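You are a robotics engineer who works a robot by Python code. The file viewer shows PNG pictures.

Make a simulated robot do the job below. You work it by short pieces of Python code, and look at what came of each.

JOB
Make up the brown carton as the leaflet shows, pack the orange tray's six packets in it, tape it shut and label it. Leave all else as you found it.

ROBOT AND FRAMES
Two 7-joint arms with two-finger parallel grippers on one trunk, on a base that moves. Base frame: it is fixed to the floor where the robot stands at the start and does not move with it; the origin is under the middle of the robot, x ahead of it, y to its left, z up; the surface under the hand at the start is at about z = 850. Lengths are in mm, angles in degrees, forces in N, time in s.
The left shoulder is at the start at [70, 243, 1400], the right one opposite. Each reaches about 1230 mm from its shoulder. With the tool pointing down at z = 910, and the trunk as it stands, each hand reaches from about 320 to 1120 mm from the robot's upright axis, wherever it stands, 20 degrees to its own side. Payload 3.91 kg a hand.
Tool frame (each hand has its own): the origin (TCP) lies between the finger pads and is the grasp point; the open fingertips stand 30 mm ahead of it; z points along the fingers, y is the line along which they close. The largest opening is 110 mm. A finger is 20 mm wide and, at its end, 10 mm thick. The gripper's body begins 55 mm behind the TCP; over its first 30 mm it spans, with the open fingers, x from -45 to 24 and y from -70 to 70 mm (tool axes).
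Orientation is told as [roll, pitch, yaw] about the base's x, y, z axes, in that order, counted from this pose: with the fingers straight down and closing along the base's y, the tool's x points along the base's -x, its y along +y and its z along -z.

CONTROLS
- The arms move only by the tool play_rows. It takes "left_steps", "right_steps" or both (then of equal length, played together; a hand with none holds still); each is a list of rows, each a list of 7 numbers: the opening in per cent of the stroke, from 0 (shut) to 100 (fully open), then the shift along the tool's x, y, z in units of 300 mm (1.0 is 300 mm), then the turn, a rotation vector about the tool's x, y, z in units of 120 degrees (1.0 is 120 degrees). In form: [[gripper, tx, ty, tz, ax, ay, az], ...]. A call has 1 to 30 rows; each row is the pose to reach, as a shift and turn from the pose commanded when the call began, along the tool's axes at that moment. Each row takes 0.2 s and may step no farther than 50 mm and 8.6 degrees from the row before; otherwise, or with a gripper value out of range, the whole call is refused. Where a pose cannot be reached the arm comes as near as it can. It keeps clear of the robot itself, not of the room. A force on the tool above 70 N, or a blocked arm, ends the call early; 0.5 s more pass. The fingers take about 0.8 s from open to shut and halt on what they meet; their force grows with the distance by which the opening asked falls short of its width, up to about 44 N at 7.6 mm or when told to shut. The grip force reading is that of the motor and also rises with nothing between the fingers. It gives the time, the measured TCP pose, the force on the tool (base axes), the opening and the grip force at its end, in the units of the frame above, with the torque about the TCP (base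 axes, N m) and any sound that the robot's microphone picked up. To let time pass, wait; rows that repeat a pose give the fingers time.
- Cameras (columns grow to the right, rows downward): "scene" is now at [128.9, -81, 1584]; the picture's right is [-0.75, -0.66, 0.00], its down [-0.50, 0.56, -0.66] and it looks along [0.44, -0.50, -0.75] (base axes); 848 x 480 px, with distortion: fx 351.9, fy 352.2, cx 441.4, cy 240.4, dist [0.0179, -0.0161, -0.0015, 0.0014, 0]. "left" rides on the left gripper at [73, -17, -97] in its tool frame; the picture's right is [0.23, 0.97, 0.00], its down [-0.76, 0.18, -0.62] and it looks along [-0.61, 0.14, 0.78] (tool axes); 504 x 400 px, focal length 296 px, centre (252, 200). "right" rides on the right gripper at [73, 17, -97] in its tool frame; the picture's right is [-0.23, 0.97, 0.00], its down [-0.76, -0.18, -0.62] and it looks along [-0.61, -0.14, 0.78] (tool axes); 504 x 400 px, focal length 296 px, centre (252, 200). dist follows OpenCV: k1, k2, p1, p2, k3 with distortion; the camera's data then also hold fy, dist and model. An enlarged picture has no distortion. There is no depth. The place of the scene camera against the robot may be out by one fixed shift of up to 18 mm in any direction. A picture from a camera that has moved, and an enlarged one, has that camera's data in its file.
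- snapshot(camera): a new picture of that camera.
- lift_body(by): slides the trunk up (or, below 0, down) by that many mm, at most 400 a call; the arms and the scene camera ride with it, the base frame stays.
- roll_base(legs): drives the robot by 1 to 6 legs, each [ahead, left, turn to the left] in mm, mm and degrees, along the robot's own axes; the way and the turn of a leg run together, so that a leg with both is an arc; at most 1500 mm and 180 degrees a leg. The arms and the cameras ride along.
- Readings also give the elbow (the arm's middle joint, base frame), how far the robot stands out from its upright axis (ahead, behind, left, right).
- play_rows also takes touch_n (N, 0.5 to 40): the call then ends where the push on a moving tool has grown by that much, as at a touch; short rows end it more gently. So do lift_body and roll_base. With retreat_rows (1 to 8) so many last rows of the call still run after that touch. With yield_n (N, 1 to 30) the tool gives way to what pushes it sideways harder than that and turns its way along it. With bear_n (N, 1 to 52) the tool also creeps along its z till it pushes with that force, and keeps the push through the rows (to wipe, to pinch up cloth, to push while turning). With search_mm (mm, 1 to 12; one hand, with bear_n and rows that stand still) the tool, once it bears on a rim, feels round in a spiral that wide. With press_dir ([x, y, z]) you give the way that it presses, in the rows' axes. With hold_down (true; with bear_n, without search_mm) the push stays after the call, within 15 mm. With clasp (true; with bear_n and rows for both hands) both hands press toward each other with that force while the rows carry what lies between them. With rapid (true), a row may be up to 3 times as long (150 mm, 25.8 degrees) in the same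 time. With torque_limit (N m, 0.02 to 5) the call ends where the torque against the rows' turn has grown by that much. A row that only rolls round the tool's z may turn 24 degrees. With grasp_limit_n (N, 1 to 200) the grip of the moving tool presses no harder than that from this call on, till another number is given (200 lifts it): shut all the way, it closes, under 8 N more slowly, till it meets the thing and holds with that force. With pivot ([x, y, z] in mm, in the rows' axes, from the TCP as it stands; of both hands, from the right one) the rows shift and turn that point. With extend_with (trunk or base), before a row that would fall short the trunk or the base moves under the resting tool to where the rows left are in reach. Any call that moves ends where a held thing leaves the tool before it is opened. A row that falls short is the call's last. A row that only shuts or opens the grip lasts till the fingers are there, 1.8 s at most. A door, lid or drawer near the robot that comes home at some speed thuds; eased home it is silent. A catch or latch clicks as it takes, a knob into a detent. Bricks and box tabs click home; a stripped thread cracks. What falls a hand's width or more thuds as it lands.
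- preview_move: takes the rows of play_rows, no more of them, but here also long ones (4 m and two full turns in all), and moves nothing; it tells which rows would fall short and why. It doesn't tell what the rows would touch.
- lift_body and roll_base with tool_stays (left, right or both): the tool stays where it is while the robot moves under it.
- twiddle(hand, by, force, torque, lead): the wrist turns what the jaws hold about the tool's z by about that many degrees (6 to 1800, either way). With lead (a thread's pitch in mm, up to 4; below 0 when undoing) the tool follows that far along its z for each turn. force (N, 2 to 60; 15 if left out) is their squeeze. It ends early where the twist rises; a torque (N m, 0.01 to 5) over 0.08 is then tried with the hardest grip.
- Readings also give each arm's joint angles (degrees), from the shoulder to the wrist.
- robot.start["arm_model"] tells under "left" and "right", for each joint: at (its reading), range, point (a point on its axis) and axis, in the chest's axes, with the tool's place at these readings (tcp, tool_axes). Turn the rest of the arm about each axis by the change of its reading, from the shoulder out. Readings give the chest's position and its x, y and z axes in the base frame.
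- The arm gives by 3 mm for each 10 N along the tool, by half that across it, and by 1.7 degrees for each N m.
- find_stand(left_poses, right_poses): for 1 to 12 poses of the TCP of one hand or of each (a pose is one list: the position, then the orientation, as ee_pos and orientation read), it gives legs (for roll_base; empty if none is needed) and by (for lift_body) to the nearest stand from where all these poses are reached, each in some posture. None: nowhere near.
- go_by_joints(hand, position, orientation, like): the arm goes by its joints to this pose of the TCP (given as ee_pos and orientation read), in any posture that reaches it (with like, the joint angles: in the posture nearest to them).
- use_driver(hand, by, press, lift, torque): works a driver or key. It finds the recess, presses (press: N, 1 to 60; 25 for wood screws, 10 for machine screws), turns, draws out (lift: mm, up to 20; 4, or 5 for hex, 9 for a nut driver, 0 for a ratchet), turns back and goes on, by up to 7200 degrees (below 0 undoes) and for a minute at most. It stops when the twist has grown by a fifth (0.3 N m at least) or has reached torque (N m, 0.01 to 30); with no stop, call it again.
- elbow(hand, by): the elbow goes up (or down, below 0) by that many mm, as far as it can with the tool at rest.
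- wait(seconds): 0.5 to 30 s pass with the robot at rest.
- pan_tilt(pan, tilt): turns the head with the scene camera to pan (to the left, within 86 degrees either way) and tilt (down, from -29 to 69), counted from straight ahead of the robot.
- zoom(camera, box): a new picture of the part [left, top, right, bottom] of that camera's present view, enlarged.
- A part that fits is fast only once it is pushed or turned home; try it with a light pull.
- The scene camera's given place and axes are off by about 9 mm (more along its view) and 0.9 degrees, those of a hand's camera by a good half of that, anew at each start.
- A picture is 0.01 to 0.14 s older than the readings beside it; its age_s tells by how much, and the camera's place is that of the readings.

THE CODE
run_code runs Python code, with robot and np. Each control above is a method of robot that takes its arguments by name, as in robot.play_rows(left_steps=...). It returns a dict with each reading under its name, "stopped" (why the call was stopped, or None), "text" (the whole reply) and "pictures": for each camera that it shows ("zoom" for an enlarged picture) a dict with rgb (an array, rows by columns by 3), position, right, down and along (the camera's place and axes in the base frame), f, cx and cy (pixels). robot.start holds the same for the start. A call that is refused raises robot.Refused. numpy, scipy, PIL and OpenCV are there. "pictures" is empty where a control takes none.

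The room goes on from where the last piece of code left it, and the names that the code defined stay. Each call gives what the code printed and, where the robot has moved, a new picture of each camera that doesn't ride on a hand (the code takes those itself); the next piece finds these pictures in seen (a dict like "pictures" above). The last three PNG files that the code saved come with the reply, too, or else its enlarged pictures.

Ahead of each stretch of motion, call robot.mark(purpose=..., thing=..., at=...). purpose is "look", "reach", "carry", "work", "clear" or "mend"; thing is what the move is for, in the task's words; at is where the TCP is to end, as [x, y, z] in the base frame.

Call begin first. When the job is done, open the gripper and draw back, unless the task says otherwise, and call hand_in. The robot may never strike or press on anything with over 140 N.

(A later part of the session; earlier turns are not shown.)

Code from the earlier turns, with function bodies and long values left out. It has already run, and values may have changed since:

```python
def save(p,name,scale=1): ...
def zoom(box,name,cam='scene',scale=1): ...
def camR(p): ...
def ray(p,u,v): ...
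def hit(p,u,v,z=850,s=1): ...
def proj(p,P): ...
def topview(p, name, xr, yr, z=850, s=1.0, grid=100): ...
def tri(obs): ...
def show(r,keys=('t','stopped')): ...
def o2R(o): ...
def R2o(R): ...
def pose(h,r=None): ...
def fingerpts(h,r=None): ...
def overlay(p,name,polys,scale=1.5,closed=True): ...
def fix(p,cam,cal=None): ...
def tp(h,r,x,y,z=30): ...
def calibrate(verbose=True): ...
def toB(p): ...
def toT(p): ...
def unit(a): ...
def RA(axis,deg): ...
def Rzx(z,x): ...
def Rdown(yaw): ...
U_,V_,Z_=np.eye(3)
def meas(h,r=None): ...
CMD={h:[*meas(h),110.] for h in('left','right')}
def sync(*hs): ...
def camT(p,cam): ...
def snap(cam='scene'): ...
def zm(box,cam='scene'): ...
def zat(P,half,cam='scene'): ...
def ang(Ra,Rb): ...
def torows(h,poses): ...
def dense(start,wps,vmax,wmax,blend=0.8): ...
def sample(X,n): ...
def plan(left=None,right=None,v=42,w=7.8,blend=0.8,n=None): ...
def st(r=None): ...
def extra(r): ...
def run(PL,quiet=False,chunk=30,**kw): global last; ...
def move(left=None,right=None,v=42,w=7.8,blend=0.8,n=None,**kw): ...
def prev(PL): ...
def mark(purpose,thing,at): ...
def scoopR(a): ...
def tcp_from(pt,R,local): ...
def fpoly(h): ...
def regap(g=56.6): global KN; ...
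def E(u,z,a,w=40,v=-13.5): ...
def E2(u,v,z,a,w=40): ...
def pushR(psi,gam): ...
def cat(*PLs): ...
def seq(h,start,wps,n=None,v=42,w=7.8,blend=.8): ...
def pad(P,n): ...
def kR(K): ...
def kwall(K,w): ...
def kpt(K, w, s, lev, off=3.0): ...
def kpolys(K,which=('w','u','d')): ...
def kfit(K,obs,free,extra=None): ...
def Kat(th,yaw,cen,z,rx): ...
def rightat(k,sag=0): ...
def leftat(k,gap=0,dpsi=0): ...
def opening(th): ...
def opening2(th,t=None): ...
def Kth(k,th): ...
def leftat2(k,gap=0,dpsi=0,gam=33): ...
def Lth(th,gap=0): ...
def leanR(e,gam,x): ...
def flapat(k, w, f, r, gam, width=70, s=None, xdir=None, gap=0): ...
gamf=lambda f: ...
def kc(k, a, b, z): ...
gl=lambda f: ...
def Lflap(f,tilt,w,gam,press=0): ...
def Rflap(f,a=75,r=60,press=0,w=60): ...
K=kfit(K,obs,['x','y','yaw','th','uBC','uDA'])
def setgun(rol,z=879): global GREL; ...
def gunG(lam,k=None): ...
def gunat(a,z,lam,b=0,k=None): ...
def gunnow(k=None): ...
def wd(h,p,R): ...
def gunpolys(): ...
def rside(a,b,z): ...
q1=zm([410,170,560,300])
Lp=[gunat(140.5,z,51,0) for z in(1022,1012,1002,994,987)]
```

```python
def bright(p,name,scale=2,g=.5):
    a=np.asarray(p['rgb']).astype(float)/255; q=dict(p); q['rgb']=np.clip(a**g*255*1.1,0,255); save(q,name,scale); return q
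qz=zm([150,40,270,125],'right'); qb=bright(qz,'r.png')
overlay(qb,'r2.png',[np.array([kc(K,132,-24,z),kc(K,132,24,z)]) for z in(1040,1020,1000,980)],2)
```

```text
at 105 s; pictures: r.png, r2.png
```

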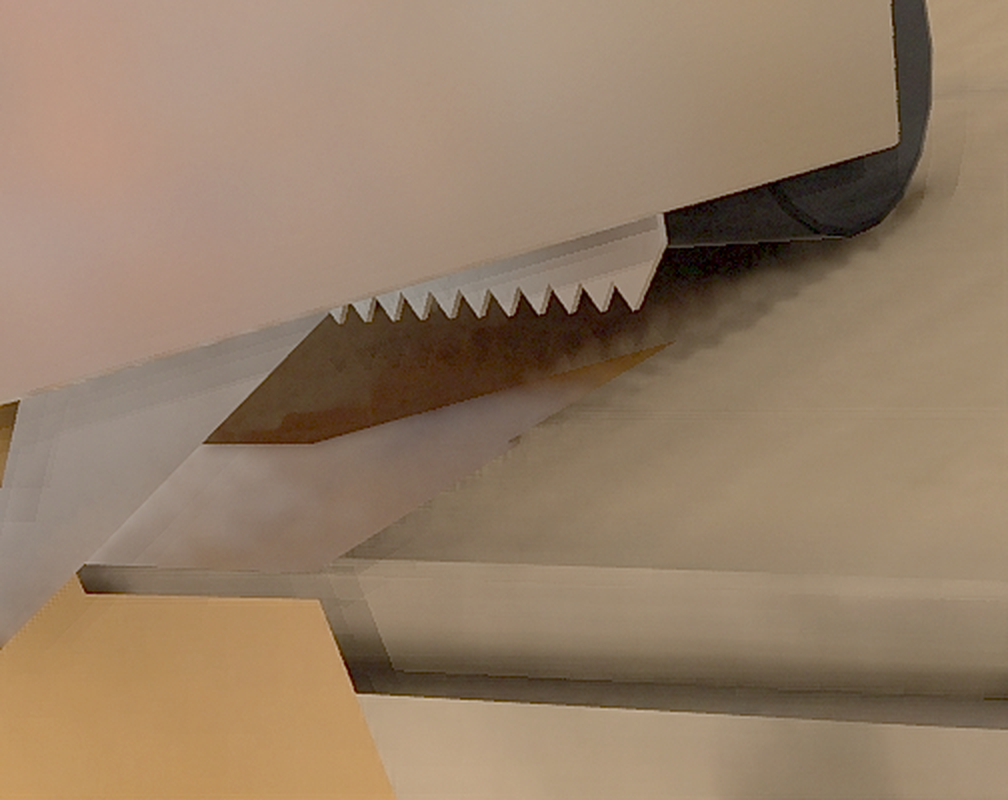

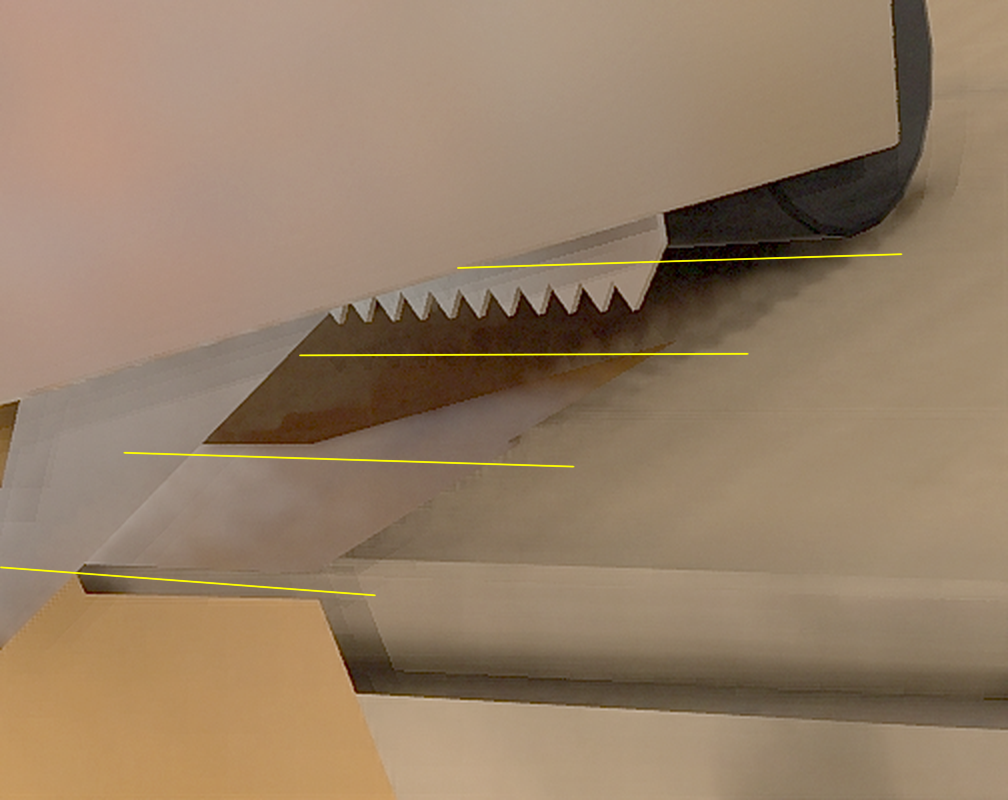

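```python
run({'left':[gunat(a,z,51,0) for a,z in((138.5,988),(137,989),(137,989))]}); print(gunnow())
qz=zm([150,40,270,125],'right'); qb=bright(qz,'r.png')
```

```text
>> left joints allow a turn about the tool's z of: [150.0, -210.0]
t 106.0 stopped: None
  L [ 957.3  -28.  1132.5] z [-0.12, -0.98, -0.17] x [-0.75, 0.21, -0.63] F [ 5.   1.1 -4.3] M [0.08, -1.12, 0.14] w 22.0 gf 43.2 q [ 62  21 -61  62 136 -65 -33] err 1.9 1.8
  R [ 802.3 -123.2 1071.1] z [-0.05, 0.58, -0.82] x [1.0, 0.08, -0.0] F [-3.1 -0.1 10.7] M [0.1, 0.11, 0.08] w 0.0 gf 32.0 q [  69   45  -78   97  101  -64 -140] err 3.8 0.4
{'a': np.float64(142.3), 'b': np.float64(-0.4), 'z': np.float64(983.3), 'lam': np.float64(49.2), 'roll': np.float64(0.1), 'yawerr': np.float64(-0.3)}
at 106 s; pictures: scene, r.png
```

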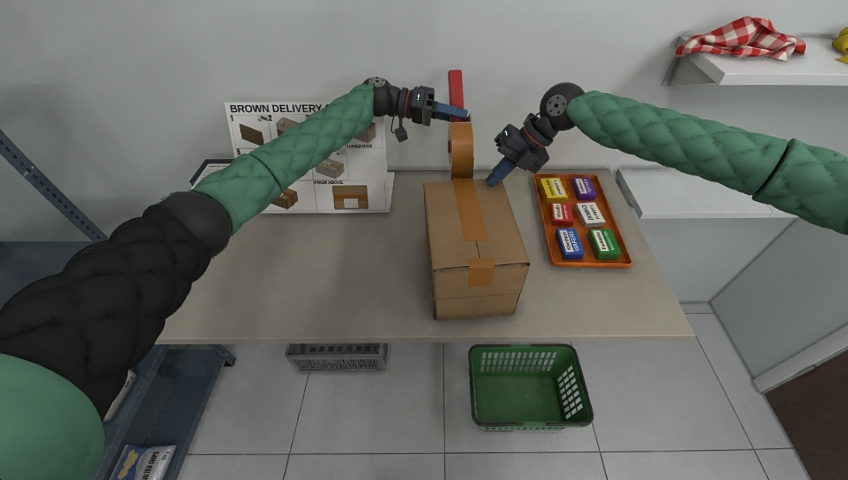

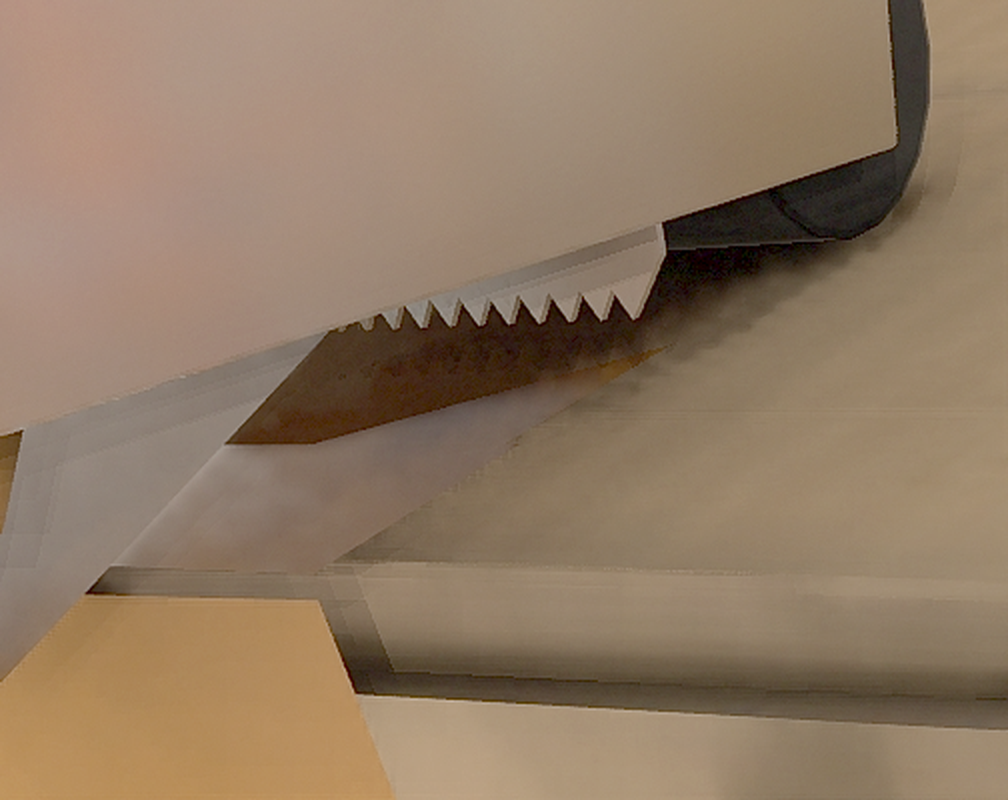

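```python
def bladeat(ab,zb,lam,b=0):
    l=np.radians(lam); return gunat(ab-(11.7*np.sin(l)-25.5*np.cos(l)),zb-(11.7*np.cos(l)+25.5*np.sin(l)),lam,b)
Lp=[gunat(140,988,47,0),gunat(141,988,42,0),gunat(141.5,988,37,0),bladeat(128.5,1012.5,32),bladeat(128.5,1012.5,27)]
run({'left':Lp}); print(gunnow())
qz=zm([120,0,300,143],'right'); qb=bright(qz,'r.png')
```

```text
>> left joints allow a turn about the tool's z of: [140.0, -230.0] | heard: snap
t 107.4 stopped: None
  L [ 897.7  -35.4 1175.5] z [-0.03, -0.97, -0.23] x [-0.43, 0.22, -0.87] F [ 7.6  0.8 -1.4] M [0.07, -1.1, 0.17] w 22.0 gf 43.2 q [ 60  28 -61  80 128 -53 -42] err 3.5 1.7
  R [ 800.9 -123.2 1073.3] z [-0.05, 0.58, -0.82] x [1.0, 0.08, -0.0] F [-6.7 -0.6 11.9] M [0.13, 0.21, 0.06] w 0.0 gf 31.2 q [  69   45  -78   97  101  -64 -141] err 5.9 0.5
{'a': np.float64(152.9), 'b': np.float64(-4.5), 'z': np.float64(989.3), 'lam': np.float64(25.4), 'roll': np.float64(-0.3), 'yawerr': np.float64(-0.5)}
at 107 s; pictures: scene, r.png
```

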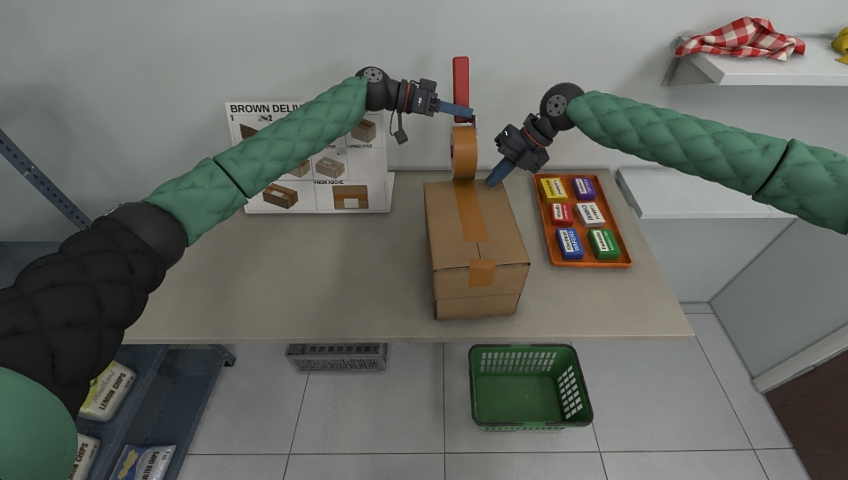

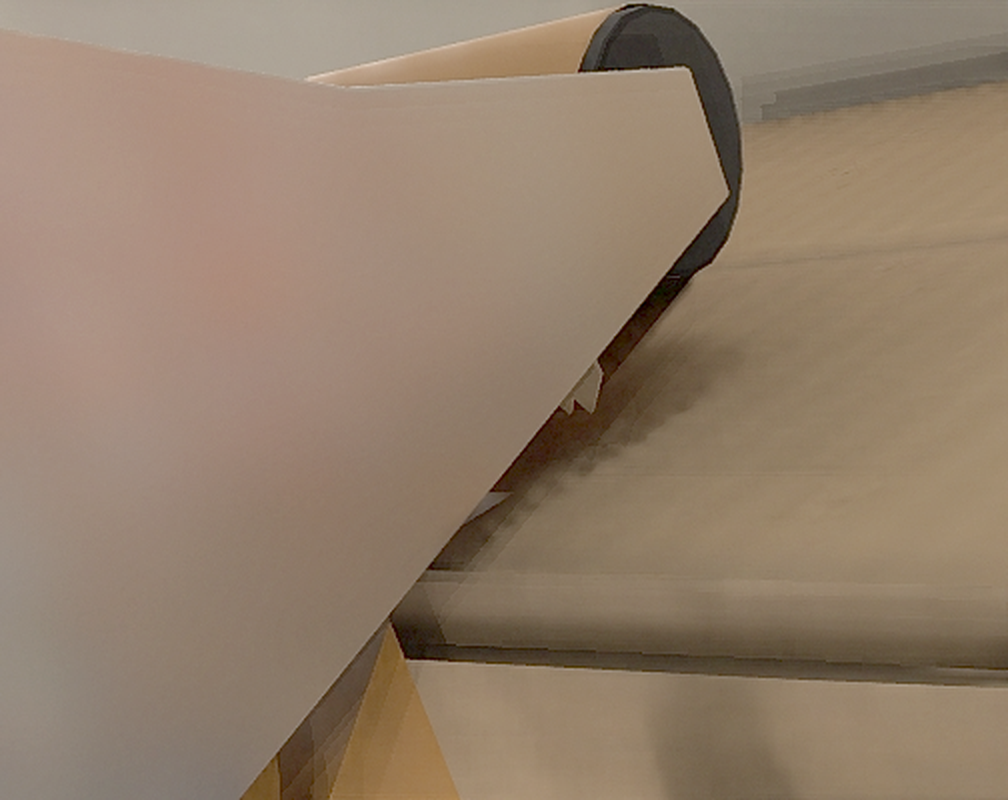

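```python
mark('mend','tape gun',gunat(-166,995,-4)[0])
move(left=[gunat(172,995,27),gunat(175,1085,12),gunat(90,1100,0)],blend=.6); print(gunnow())
qz=zm([110,0,310,159],'right'); qb=bright(qz,'r.png')
overlay(qb,'r2.png',[np.array([kc(K,132,-24,z),kc(K,132,24,z)]) for z in(1040,1020,1000,980)],2)
```

```text
>> left joints allow a turn about the tool's z of: [140.0, -250.0]
t 109.6 stopped: None
  L [ 750.6  -45.2 1286.2] z [0.07, -0.96, -0.27] x [-0.03, 0.26, -0.96] F [-0.8 -0.7 -4.8] M [0.01, -0.07, 0.01] w 22.0 gf 43.7 q [ 65  39 -64 109 111 -37 -37] err 4.9 0.5
  R [ 803.  -123.5 1072.4] z [-0.05, 0.58, -0.82] x [1.0, 0.08, -0.0] F [-2.2 -0.3 10.7] M [0.1, 0.06, 0.02] w 0.0 gf 31.3 q [  69   45  -78   96  101  -64 -141] err 5.1 0.4
{'a': np.float64(89.0), 'b': np.float64(-1.5), 'z': np.float64(1095.1), 'lam': np.float64(0.5), 'roll': np.float64(-0.0), 'yawerr': np.float64(0.1)}
at 110 s; pictures: scene, r.png, r2.png
```

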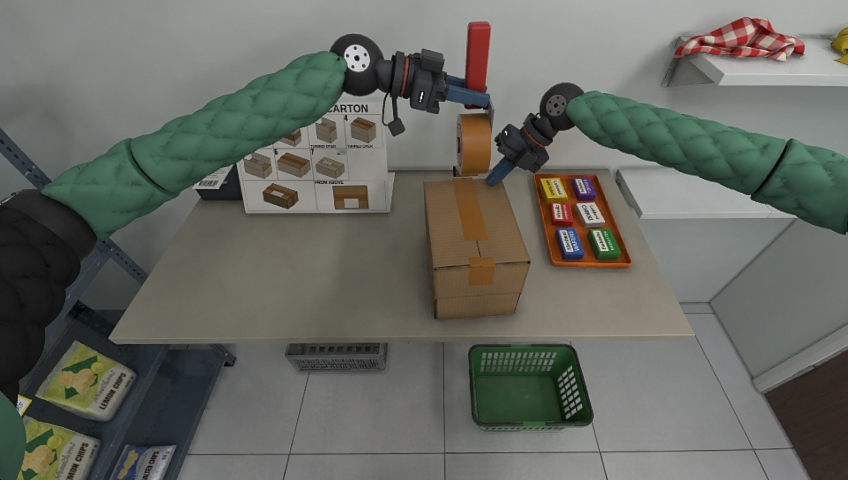

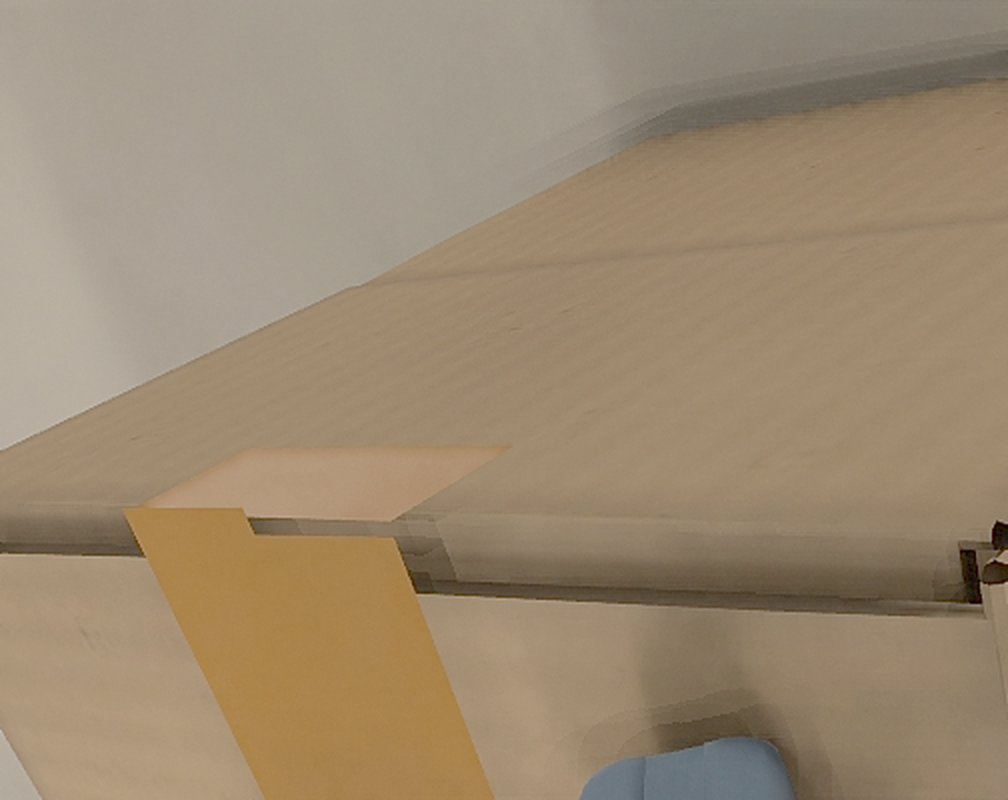

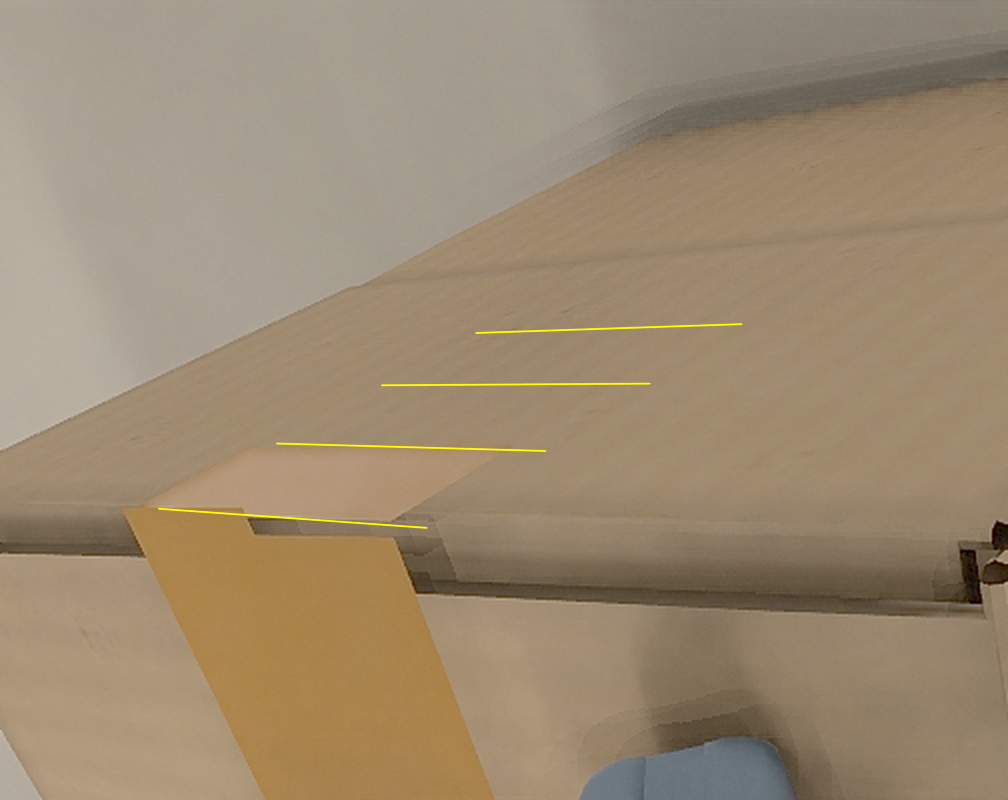

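```python
q1=zm([410,170,560,330]); save(q1,'z1.png',1.5)
qr=snap('right'); save(qr,'r.png',2)
```

```text
at 110 s; pictures: z1.png, r.png
```

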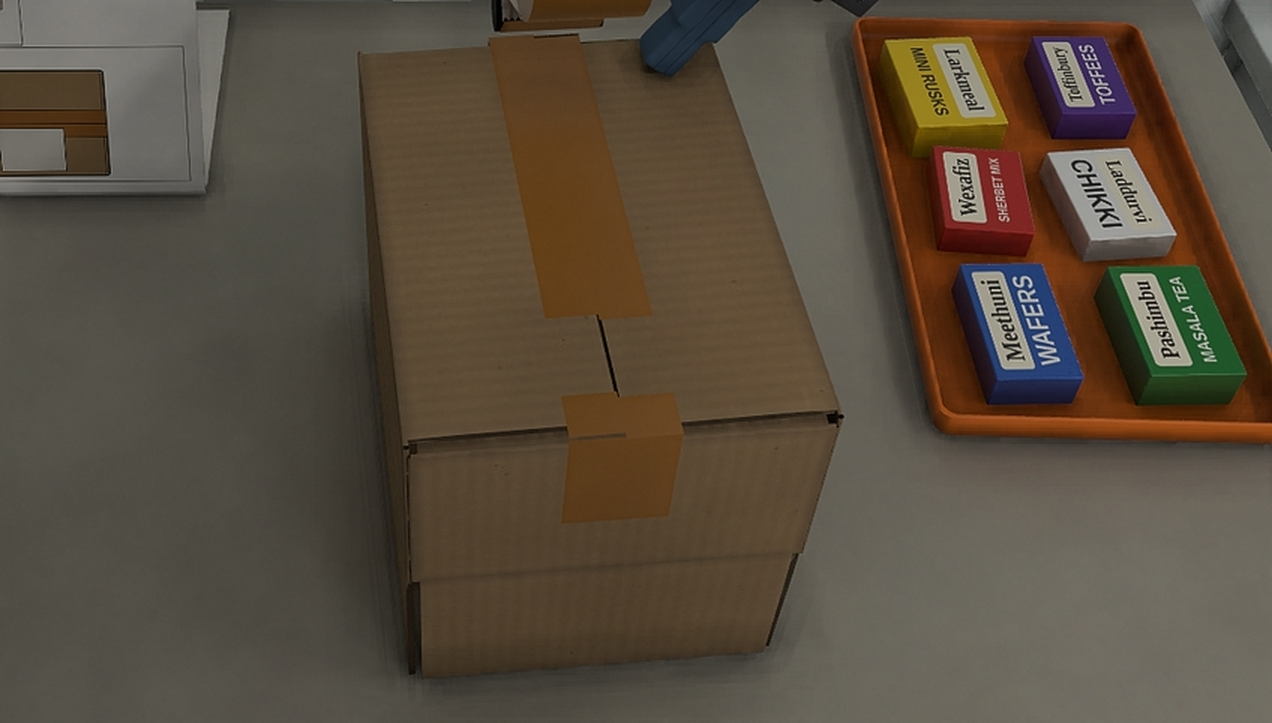

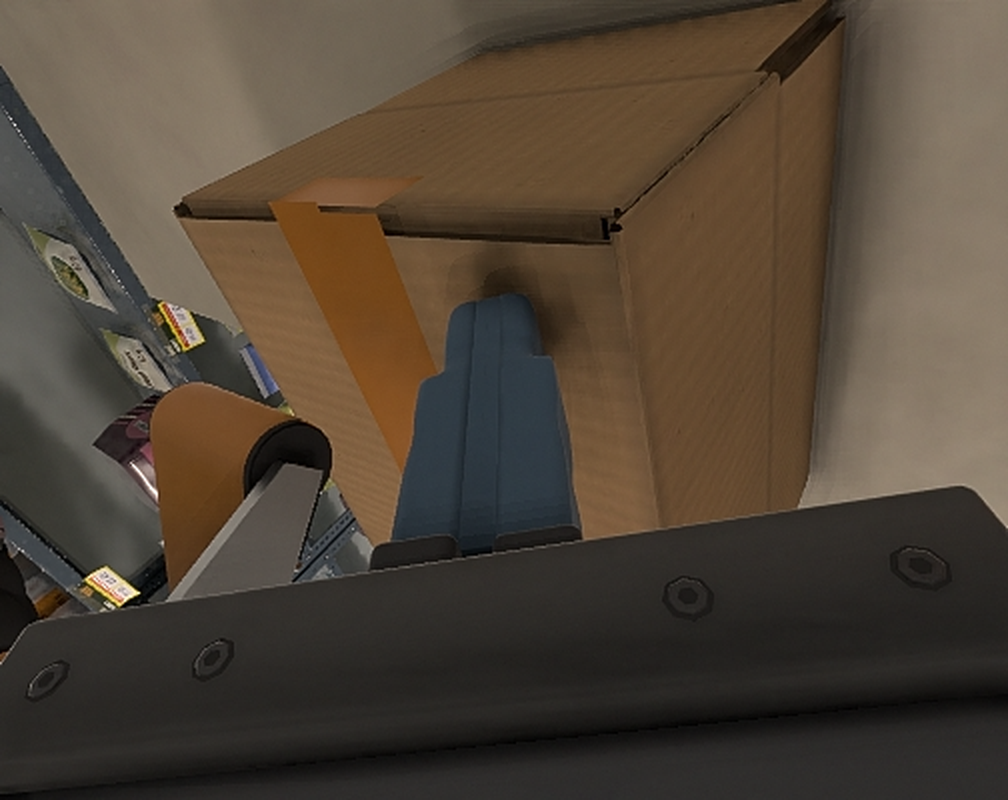

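```python
obs=[(q1,(423,677),1.5,('CD',-3,-2)),(q1,(764,652),1.5,('CD',3,-2)),(q1,(410,454),1.5,('CD',-.01,1)),(q1,(838,425),1.5,('CD',0,1)),(q1,(412,582),1.5,('CD',-.01,-1)),(q1,(797,553),1.5,('CD',0,-1)),(q1,(358,53),1.5,('DA',-.01,1)),
(qr,(173,210),2,('DA',-.01,1)),(qr,(623,230),2,('BC',0,1)),(qr,(779,74),2,('BC',0,-1)),(qr,(758,70),2,('AB',-.01,-1))]
K=kfit(K,obs,['x','y','yaw','th']); print(kc(K,0,0,0))
p,R=meas('left'); G=R@GREL[1].T; o=p-G@GREL[0]; print('roller end predicted',proj(qr,o+G@[0,0,-25])*2+.5,'seen (288,466)')
sync('left')
move(left=[gunat(-120,1095,-2),gunat(-168,1075,-4),gunat(-168,1020,-4),gunat(-160,995,-4)],blend=.6); print(gunnow())
```

```text
{'x': np.float64(830.0), 'y': np.float64(-134.9), 'yaw': np.float64(6.1), 'th': np.float64(88.5)}
res [-0.4  0.5 -0.3  0.3  0.3  1.3 -0.3  1.5  0.9  1.2  0.5  2.  -0.8 -1.5 -0.4 -1.4 -1.2  0.6  0.  -0.8  2.7 -1.8]
[693.4 -58.8   0. ]
roller end predicted [[309.3 464. ]] seen (288,466)
  >> left joints allow a turn about the tool's z of: [320.0, -210.0]
t 112.7 stopped: None
  L [ 488.8  -72.5 1186.8] z [0.13, -0.96, -0.27] x [0.04, 0.27, -0.96] F [-0.5 -0.3 -4.5] M [0.03, -0.05, 0.02] w 22.0 gf 43.7 q [ 53  45 -74 139  53 -27   6] err 3.7 0.4
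  R [ 802.9 -123.4 1072.5] z [-0.05, 0.58, -0.82] x [1.0, 0.08, -0.0] F [-2.2 -0.2 11.3] M [0.09, 0.03, 0.06] w 0.0 gf 31.9 q [  69   45  -78   96  101  -64 -141] err 5.1 0.3
{'a': np.float64(-159.3), 'b': np.float64(1.0), 'z': np.float64(998.6), 'lam': np.float64(-4.0), 'roll': np.float64(0.1), 'yawerr': np.float64(-0.4)}
at 113 s; pictures: scene
```

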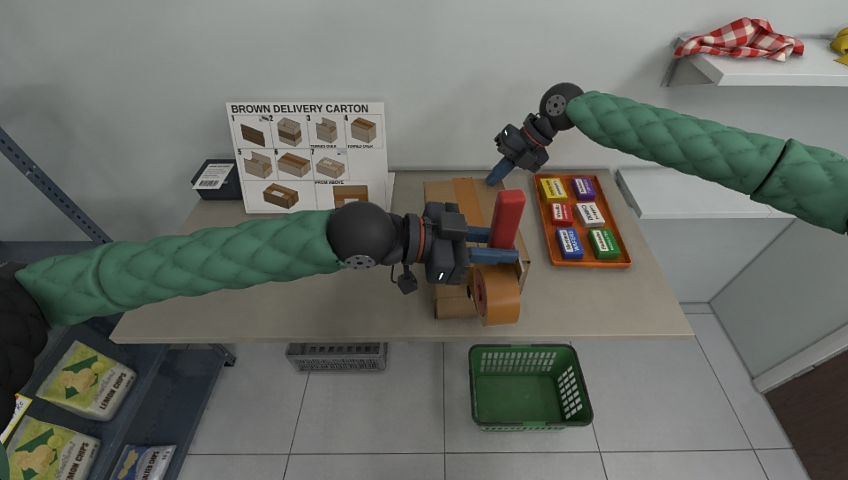

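```python
q1=zm([445,265,530,340]); overlay(q1,'z1.png',gunpolys()); save(snap('left'),'l.png',2)
```

```text
at 113 s; pictures: z1.png, l.png
```

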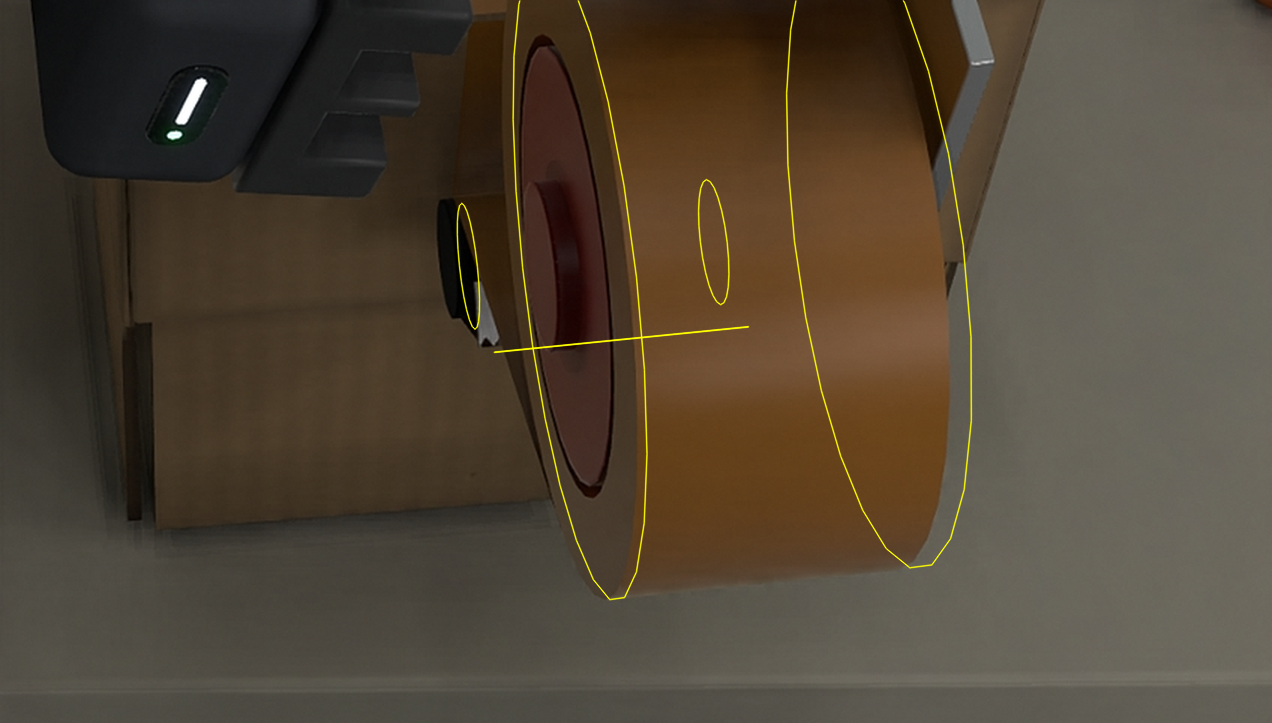

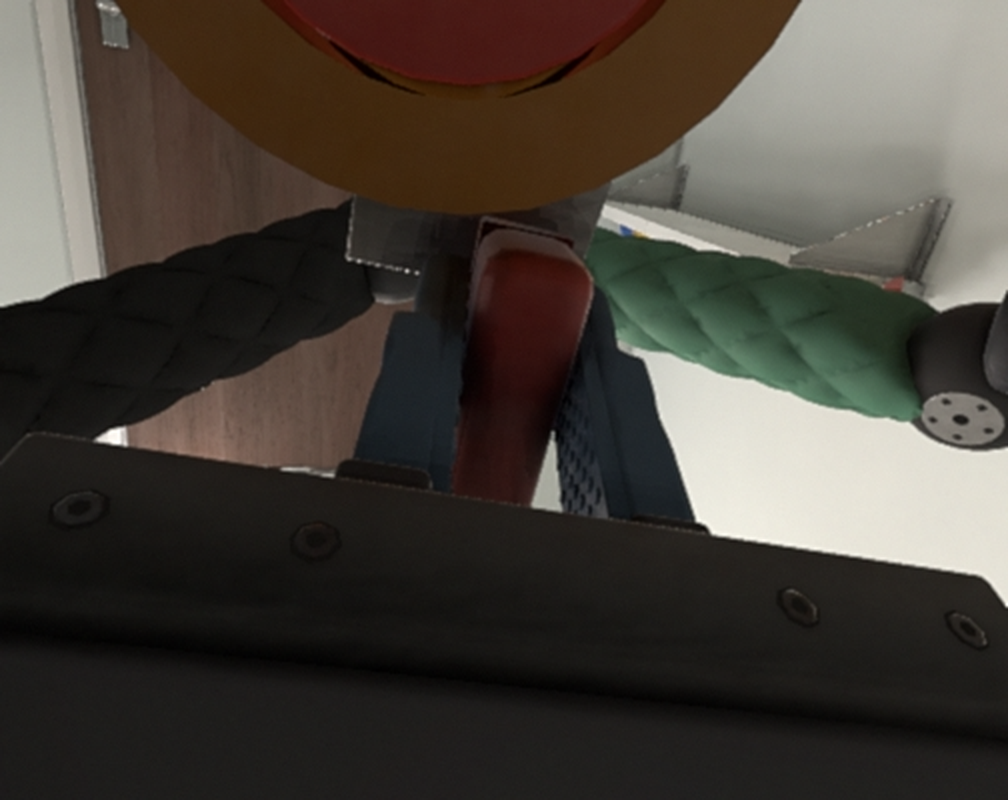

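```python
GREL=(GREL[0]+[0,0,-3],GREL[1]); sync('left')
mark('work','tape gun',gunat(106,1054,-3)[0])
def tape_start(zt):
    # zt: roller centre height on the closed top
    run({'left':[gunat(a,zt-dz,-3) for a,dz in((-152,60),(-146,60),(-142,60),(-139.5,60),(-139.5,57),(-139.5,50),(-139.5,41),(-139.5,32),(-139.5,23))]}); print(gunnow())
def tape_edge(zt):
    run({'left':[gunat(a,zt-dz,-3) for a,dz in((-139.5,15),(-138,9),(-135,4),(-130,1.5),(-124,1.5),(-118,2))]}); print(gunnow())
tape_start(1054.3)
```

```text
>> left joints allow a turn about the tool's z of: [330.0, -200.0] | heard: rip
t 114.9 stopped: None
  L [ 511.1  -73.8 1219.9] z [0.11, -0.96, -0.27] x [0.0, 0.27, -0.96] F [-4.   0.6 -4.2] M [0.05, 0.71, -0.07] w 22.0 gf 43.7 q [ 58  45 -75 137  61 -27   6] err 1.2 1.2
  R [ 804.6 -122.7 1072.7] z [-0.04, 0.58, -0.82] x [1.0, 0.07, 0.0] F [ 2.5 -0.1 11.5] M [0.11, -0.04, -0.05] w 0.0 gf 31.1 q [  69   45  -78   96  101  -63 -141] err 5.4 0.4
{'a': np.float64(-144.4), 'b': np.float64(0.8), 'z': np.float64(1030.2), 'lam': np.float64(-1.9), 'roll': np.float64(0.4), 'yawerr': np.float64(0.2)}
at 115 s; pictures: scene
```

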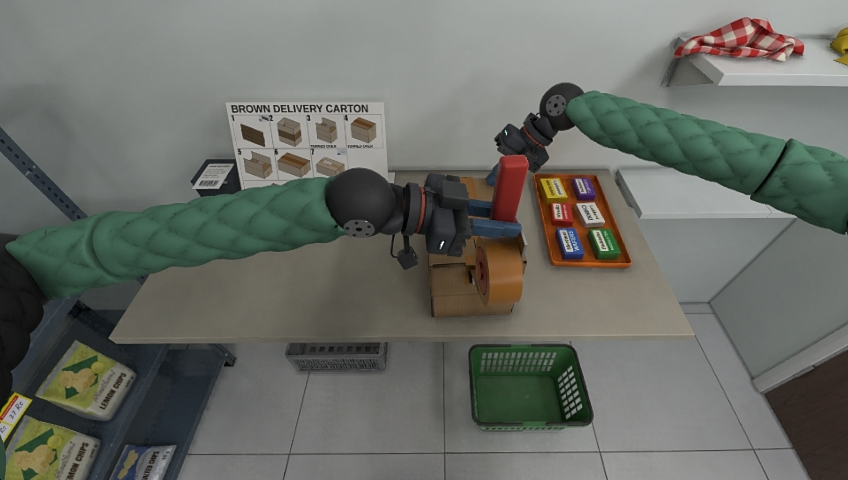

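```python
q1=zm([410,170,560,330]); overlay(q1,'z1.png',kpolys(K,'w')[2:]+kpolys(K,'d')[3:])
qr=snap('right'); save(qr,'r.png',2)
```

```text
at 115 s; pictures: z1.png, r.png
```

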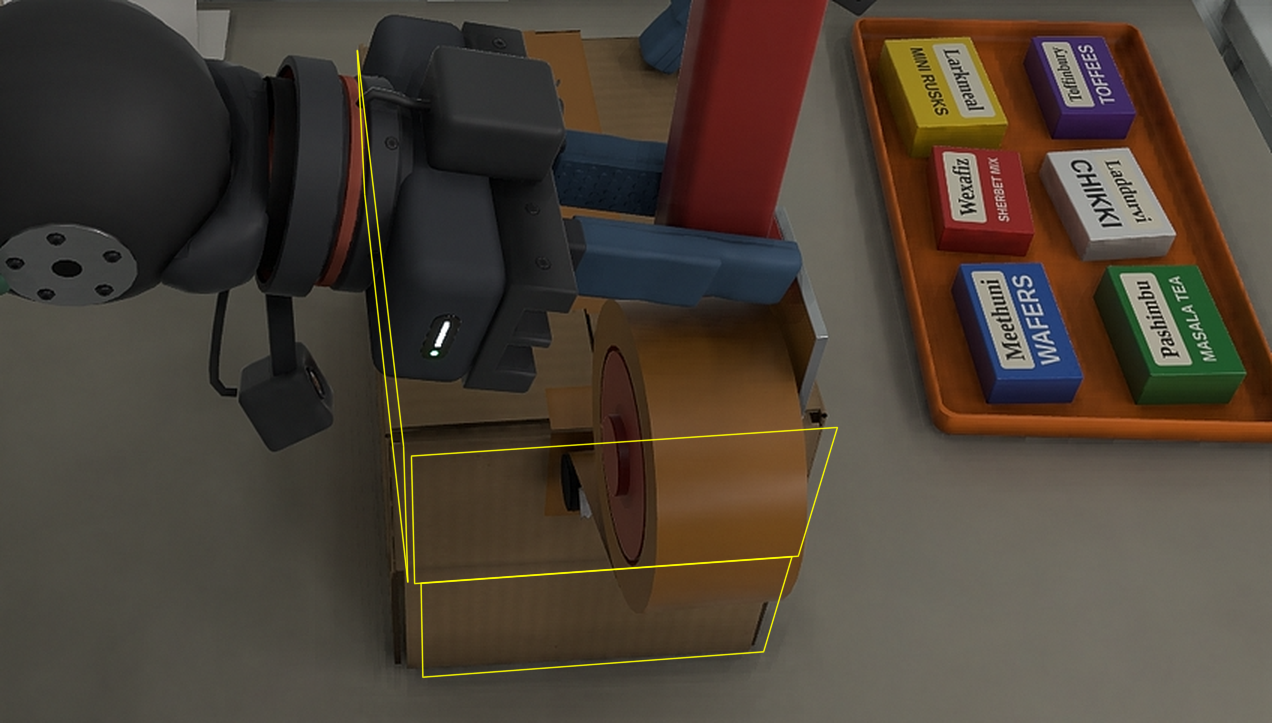

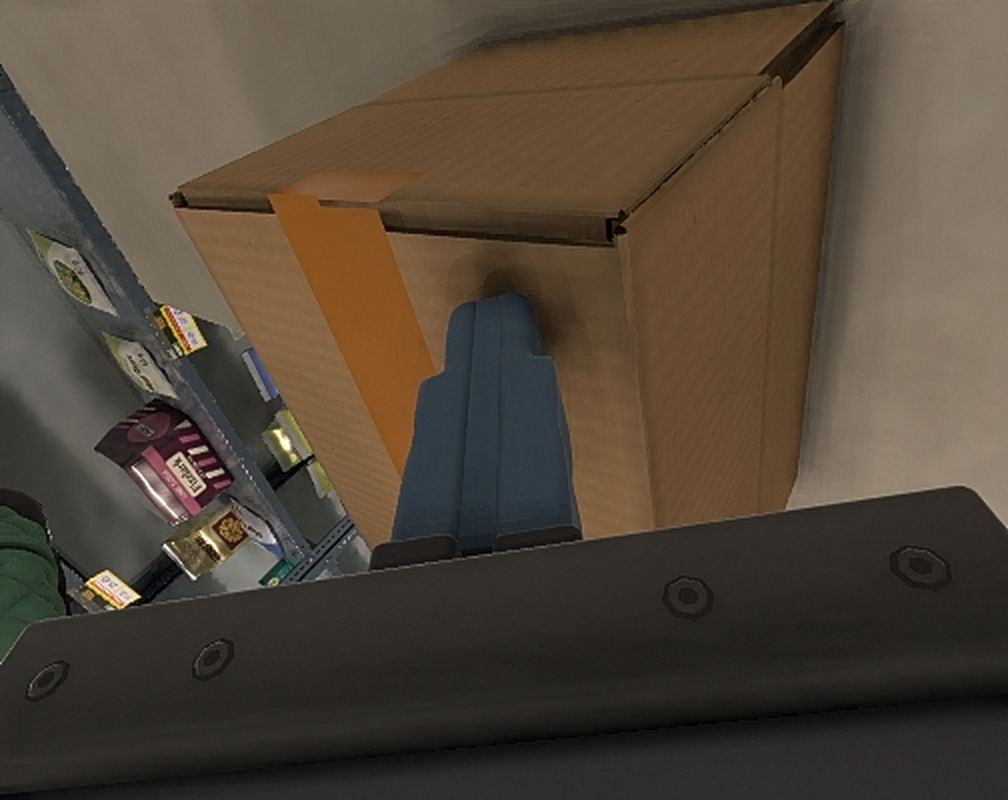

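```python
Kold=dict(K)
obs=[(q1,(408,667),1.5,('CD',-3,-2)),(q1,(750,649),1.5,('CD',3,-2)),(q1,(393,445),1.5,('CD',-.01,1)),(q1,(821,423),1.5,('CD',0,1)),(q1,(360,46),1.5,('DA',-.01,1)),
(qr,(169,198),2,('DA',-.01,1)),(qr,(627,232),2,('BC',0,1)),(qr,(780,79),2,('BC',0,-1)),(qr,(760,74),2,('AB',-.01,-1))]
K=kfit(K,obs,['x','y','yaw','th']); print(kc(K,0,0,0),gunnow())
g=gunnow(); da=g['a']+144.4; b0=g['b']-0.8; zt=1054.3
run({'left':[gunat(a+da,zt-dz,-3,b0*f) for a,dz,f in((-139.5,15,1),(-138,9,.95),(-135,4,.9),(-130,1.5,.85),(-124,1.5,.8),(-118,2,.75))]}); print(gunnow())
```

```text
{'x': np.float64(831.2), 'y': np.float64(-136.1), 'yaw': np.float64(4.3), 'th': np.float64(88.7)}
res [ 0.2  0.3 -0.2  0.7  0.4  0.2 -0.2  1.3 -0.6 -1.9 -1.1  0.6 -1.8  1.3  0.3 -0.6  2.7 -1.3]
[696.6 -55.8   0. ] {'a': np.float64(-147.7), 'b': np.float64(-6.3), 'z': np.float64(1030.2), 'lam': np.float64(-1.9), 'roll': np.float64(0.4), 'yawerr': np.float64(-1.5)}
  >> left joints allow a turn about the tool's z of: [340.0, -190.0] | heard: rip
t 116.6 stopped: None
  L [ 534.8  -67.9 1243.2] z [0.09, -0.96, -0.26] x [0.05, 0.26, -0.96] F [-0.4 -0.3  4.5] M [-0.06, -0.29, 0.0] w 22.0 gf 44.0 q [ 65  46 -77 135  70 -23  -1] err 2.5 1.0
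  R [ 803.  -124.2 1072.5] z [-0.04, 0.58, -0.82] x [1.0, 0.08, -0.0] F [-2.   0.1 10.3] M [0.1, 0.06, -0.01] w 0.0 gf 31.6 q [  69   45  -78   96  101  -64 -141] err 5.5 0.3
{'a': np.float64(-117.3), 'b': np.float64(-6.0), 'z': np.float64(1055.0), 'lam': np.float64(-3.8), 'roll': np.float64(-0.4), 'yawerr': np.float64(0.3)}
at 117 s; pictures: scene
```

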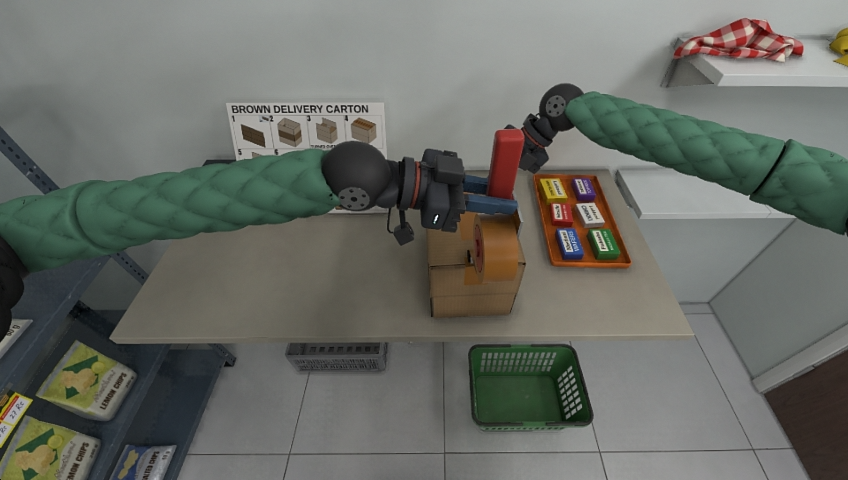

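```python
q1=zm([410,170,560,330]); overlay(q1,'z0.png',kpolys(K,'w')[2:]+kpolys(K,'d')[3:])
g=gunnow(); P0=kc(K,g['a'],g['b'],0); P1=kc(K,133,1,0); Kg=dict(K); Kg['yaw']=np.degrees(np.arctan2(*(P1-P0)[1::-1])); print(Kg['yaw'])
def gunabs(P,z,lam,k):
    G=gunG(lam,k); return (np.array([P[0],P[1],z])+G@GREL[0],G@GREL[1],0)
Lp=[gunabs(P0+(P1-P0)*t,1052.3,-3,Kg) for t in np.linspace(0,(106-g['a'])/(133-g['a']),16)[1:]]
run({'left':Lp},bear_n=8,press_dir=(CMD['left'][1].T@-Z_).tolist()); print(gunnow())
q1=zm([410,170,560,330]); overlay(q1,'z1.png',kpolys(K,'w')[2:]+kpolys(K,'d')[3:]); qr=snap('right'); save(qr,'r.png',2)
```

```text
5.930886338258131
  >> left joints allow a turn about the tool's z of: [130.0, -250.0] | heard: rip, rip, rip
t 120.0 stopped: None
  L [ 760.4  -47.9 1241.7] z [0.11, -0.96, -0.26] x [0.04, 0.27, -0.96] F [-0.7 -1.6  3.3] M [0.07, -0.26, 0.01] w 21.9 gf 44.0 q [ 64  39 -67 108 110 -33 -44] err 1.0 0.9
  R [ 803.2 -124.1 1072.5] z [-0.04, 0.58, -0.82] x [1.0, 0.08, 0.0] F [-1.4  0.6 10.4] M [0.16, 0.04, -0.01] w 0.0 gf 31.7 q [  69   45  -78   96  101  -64 -141] err 5.6 0.4
{'a': np.float64(109.4), 'b': np.float64(-1.2), 'z': np.float64(1053.4), 'lam': np.float64(-3.9), 'roll': np.float64(-0.2), 'yawerr': np.float64(-1.2)}
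at 120 s; pictures: scene, z0.png, z1.png, r.png
```

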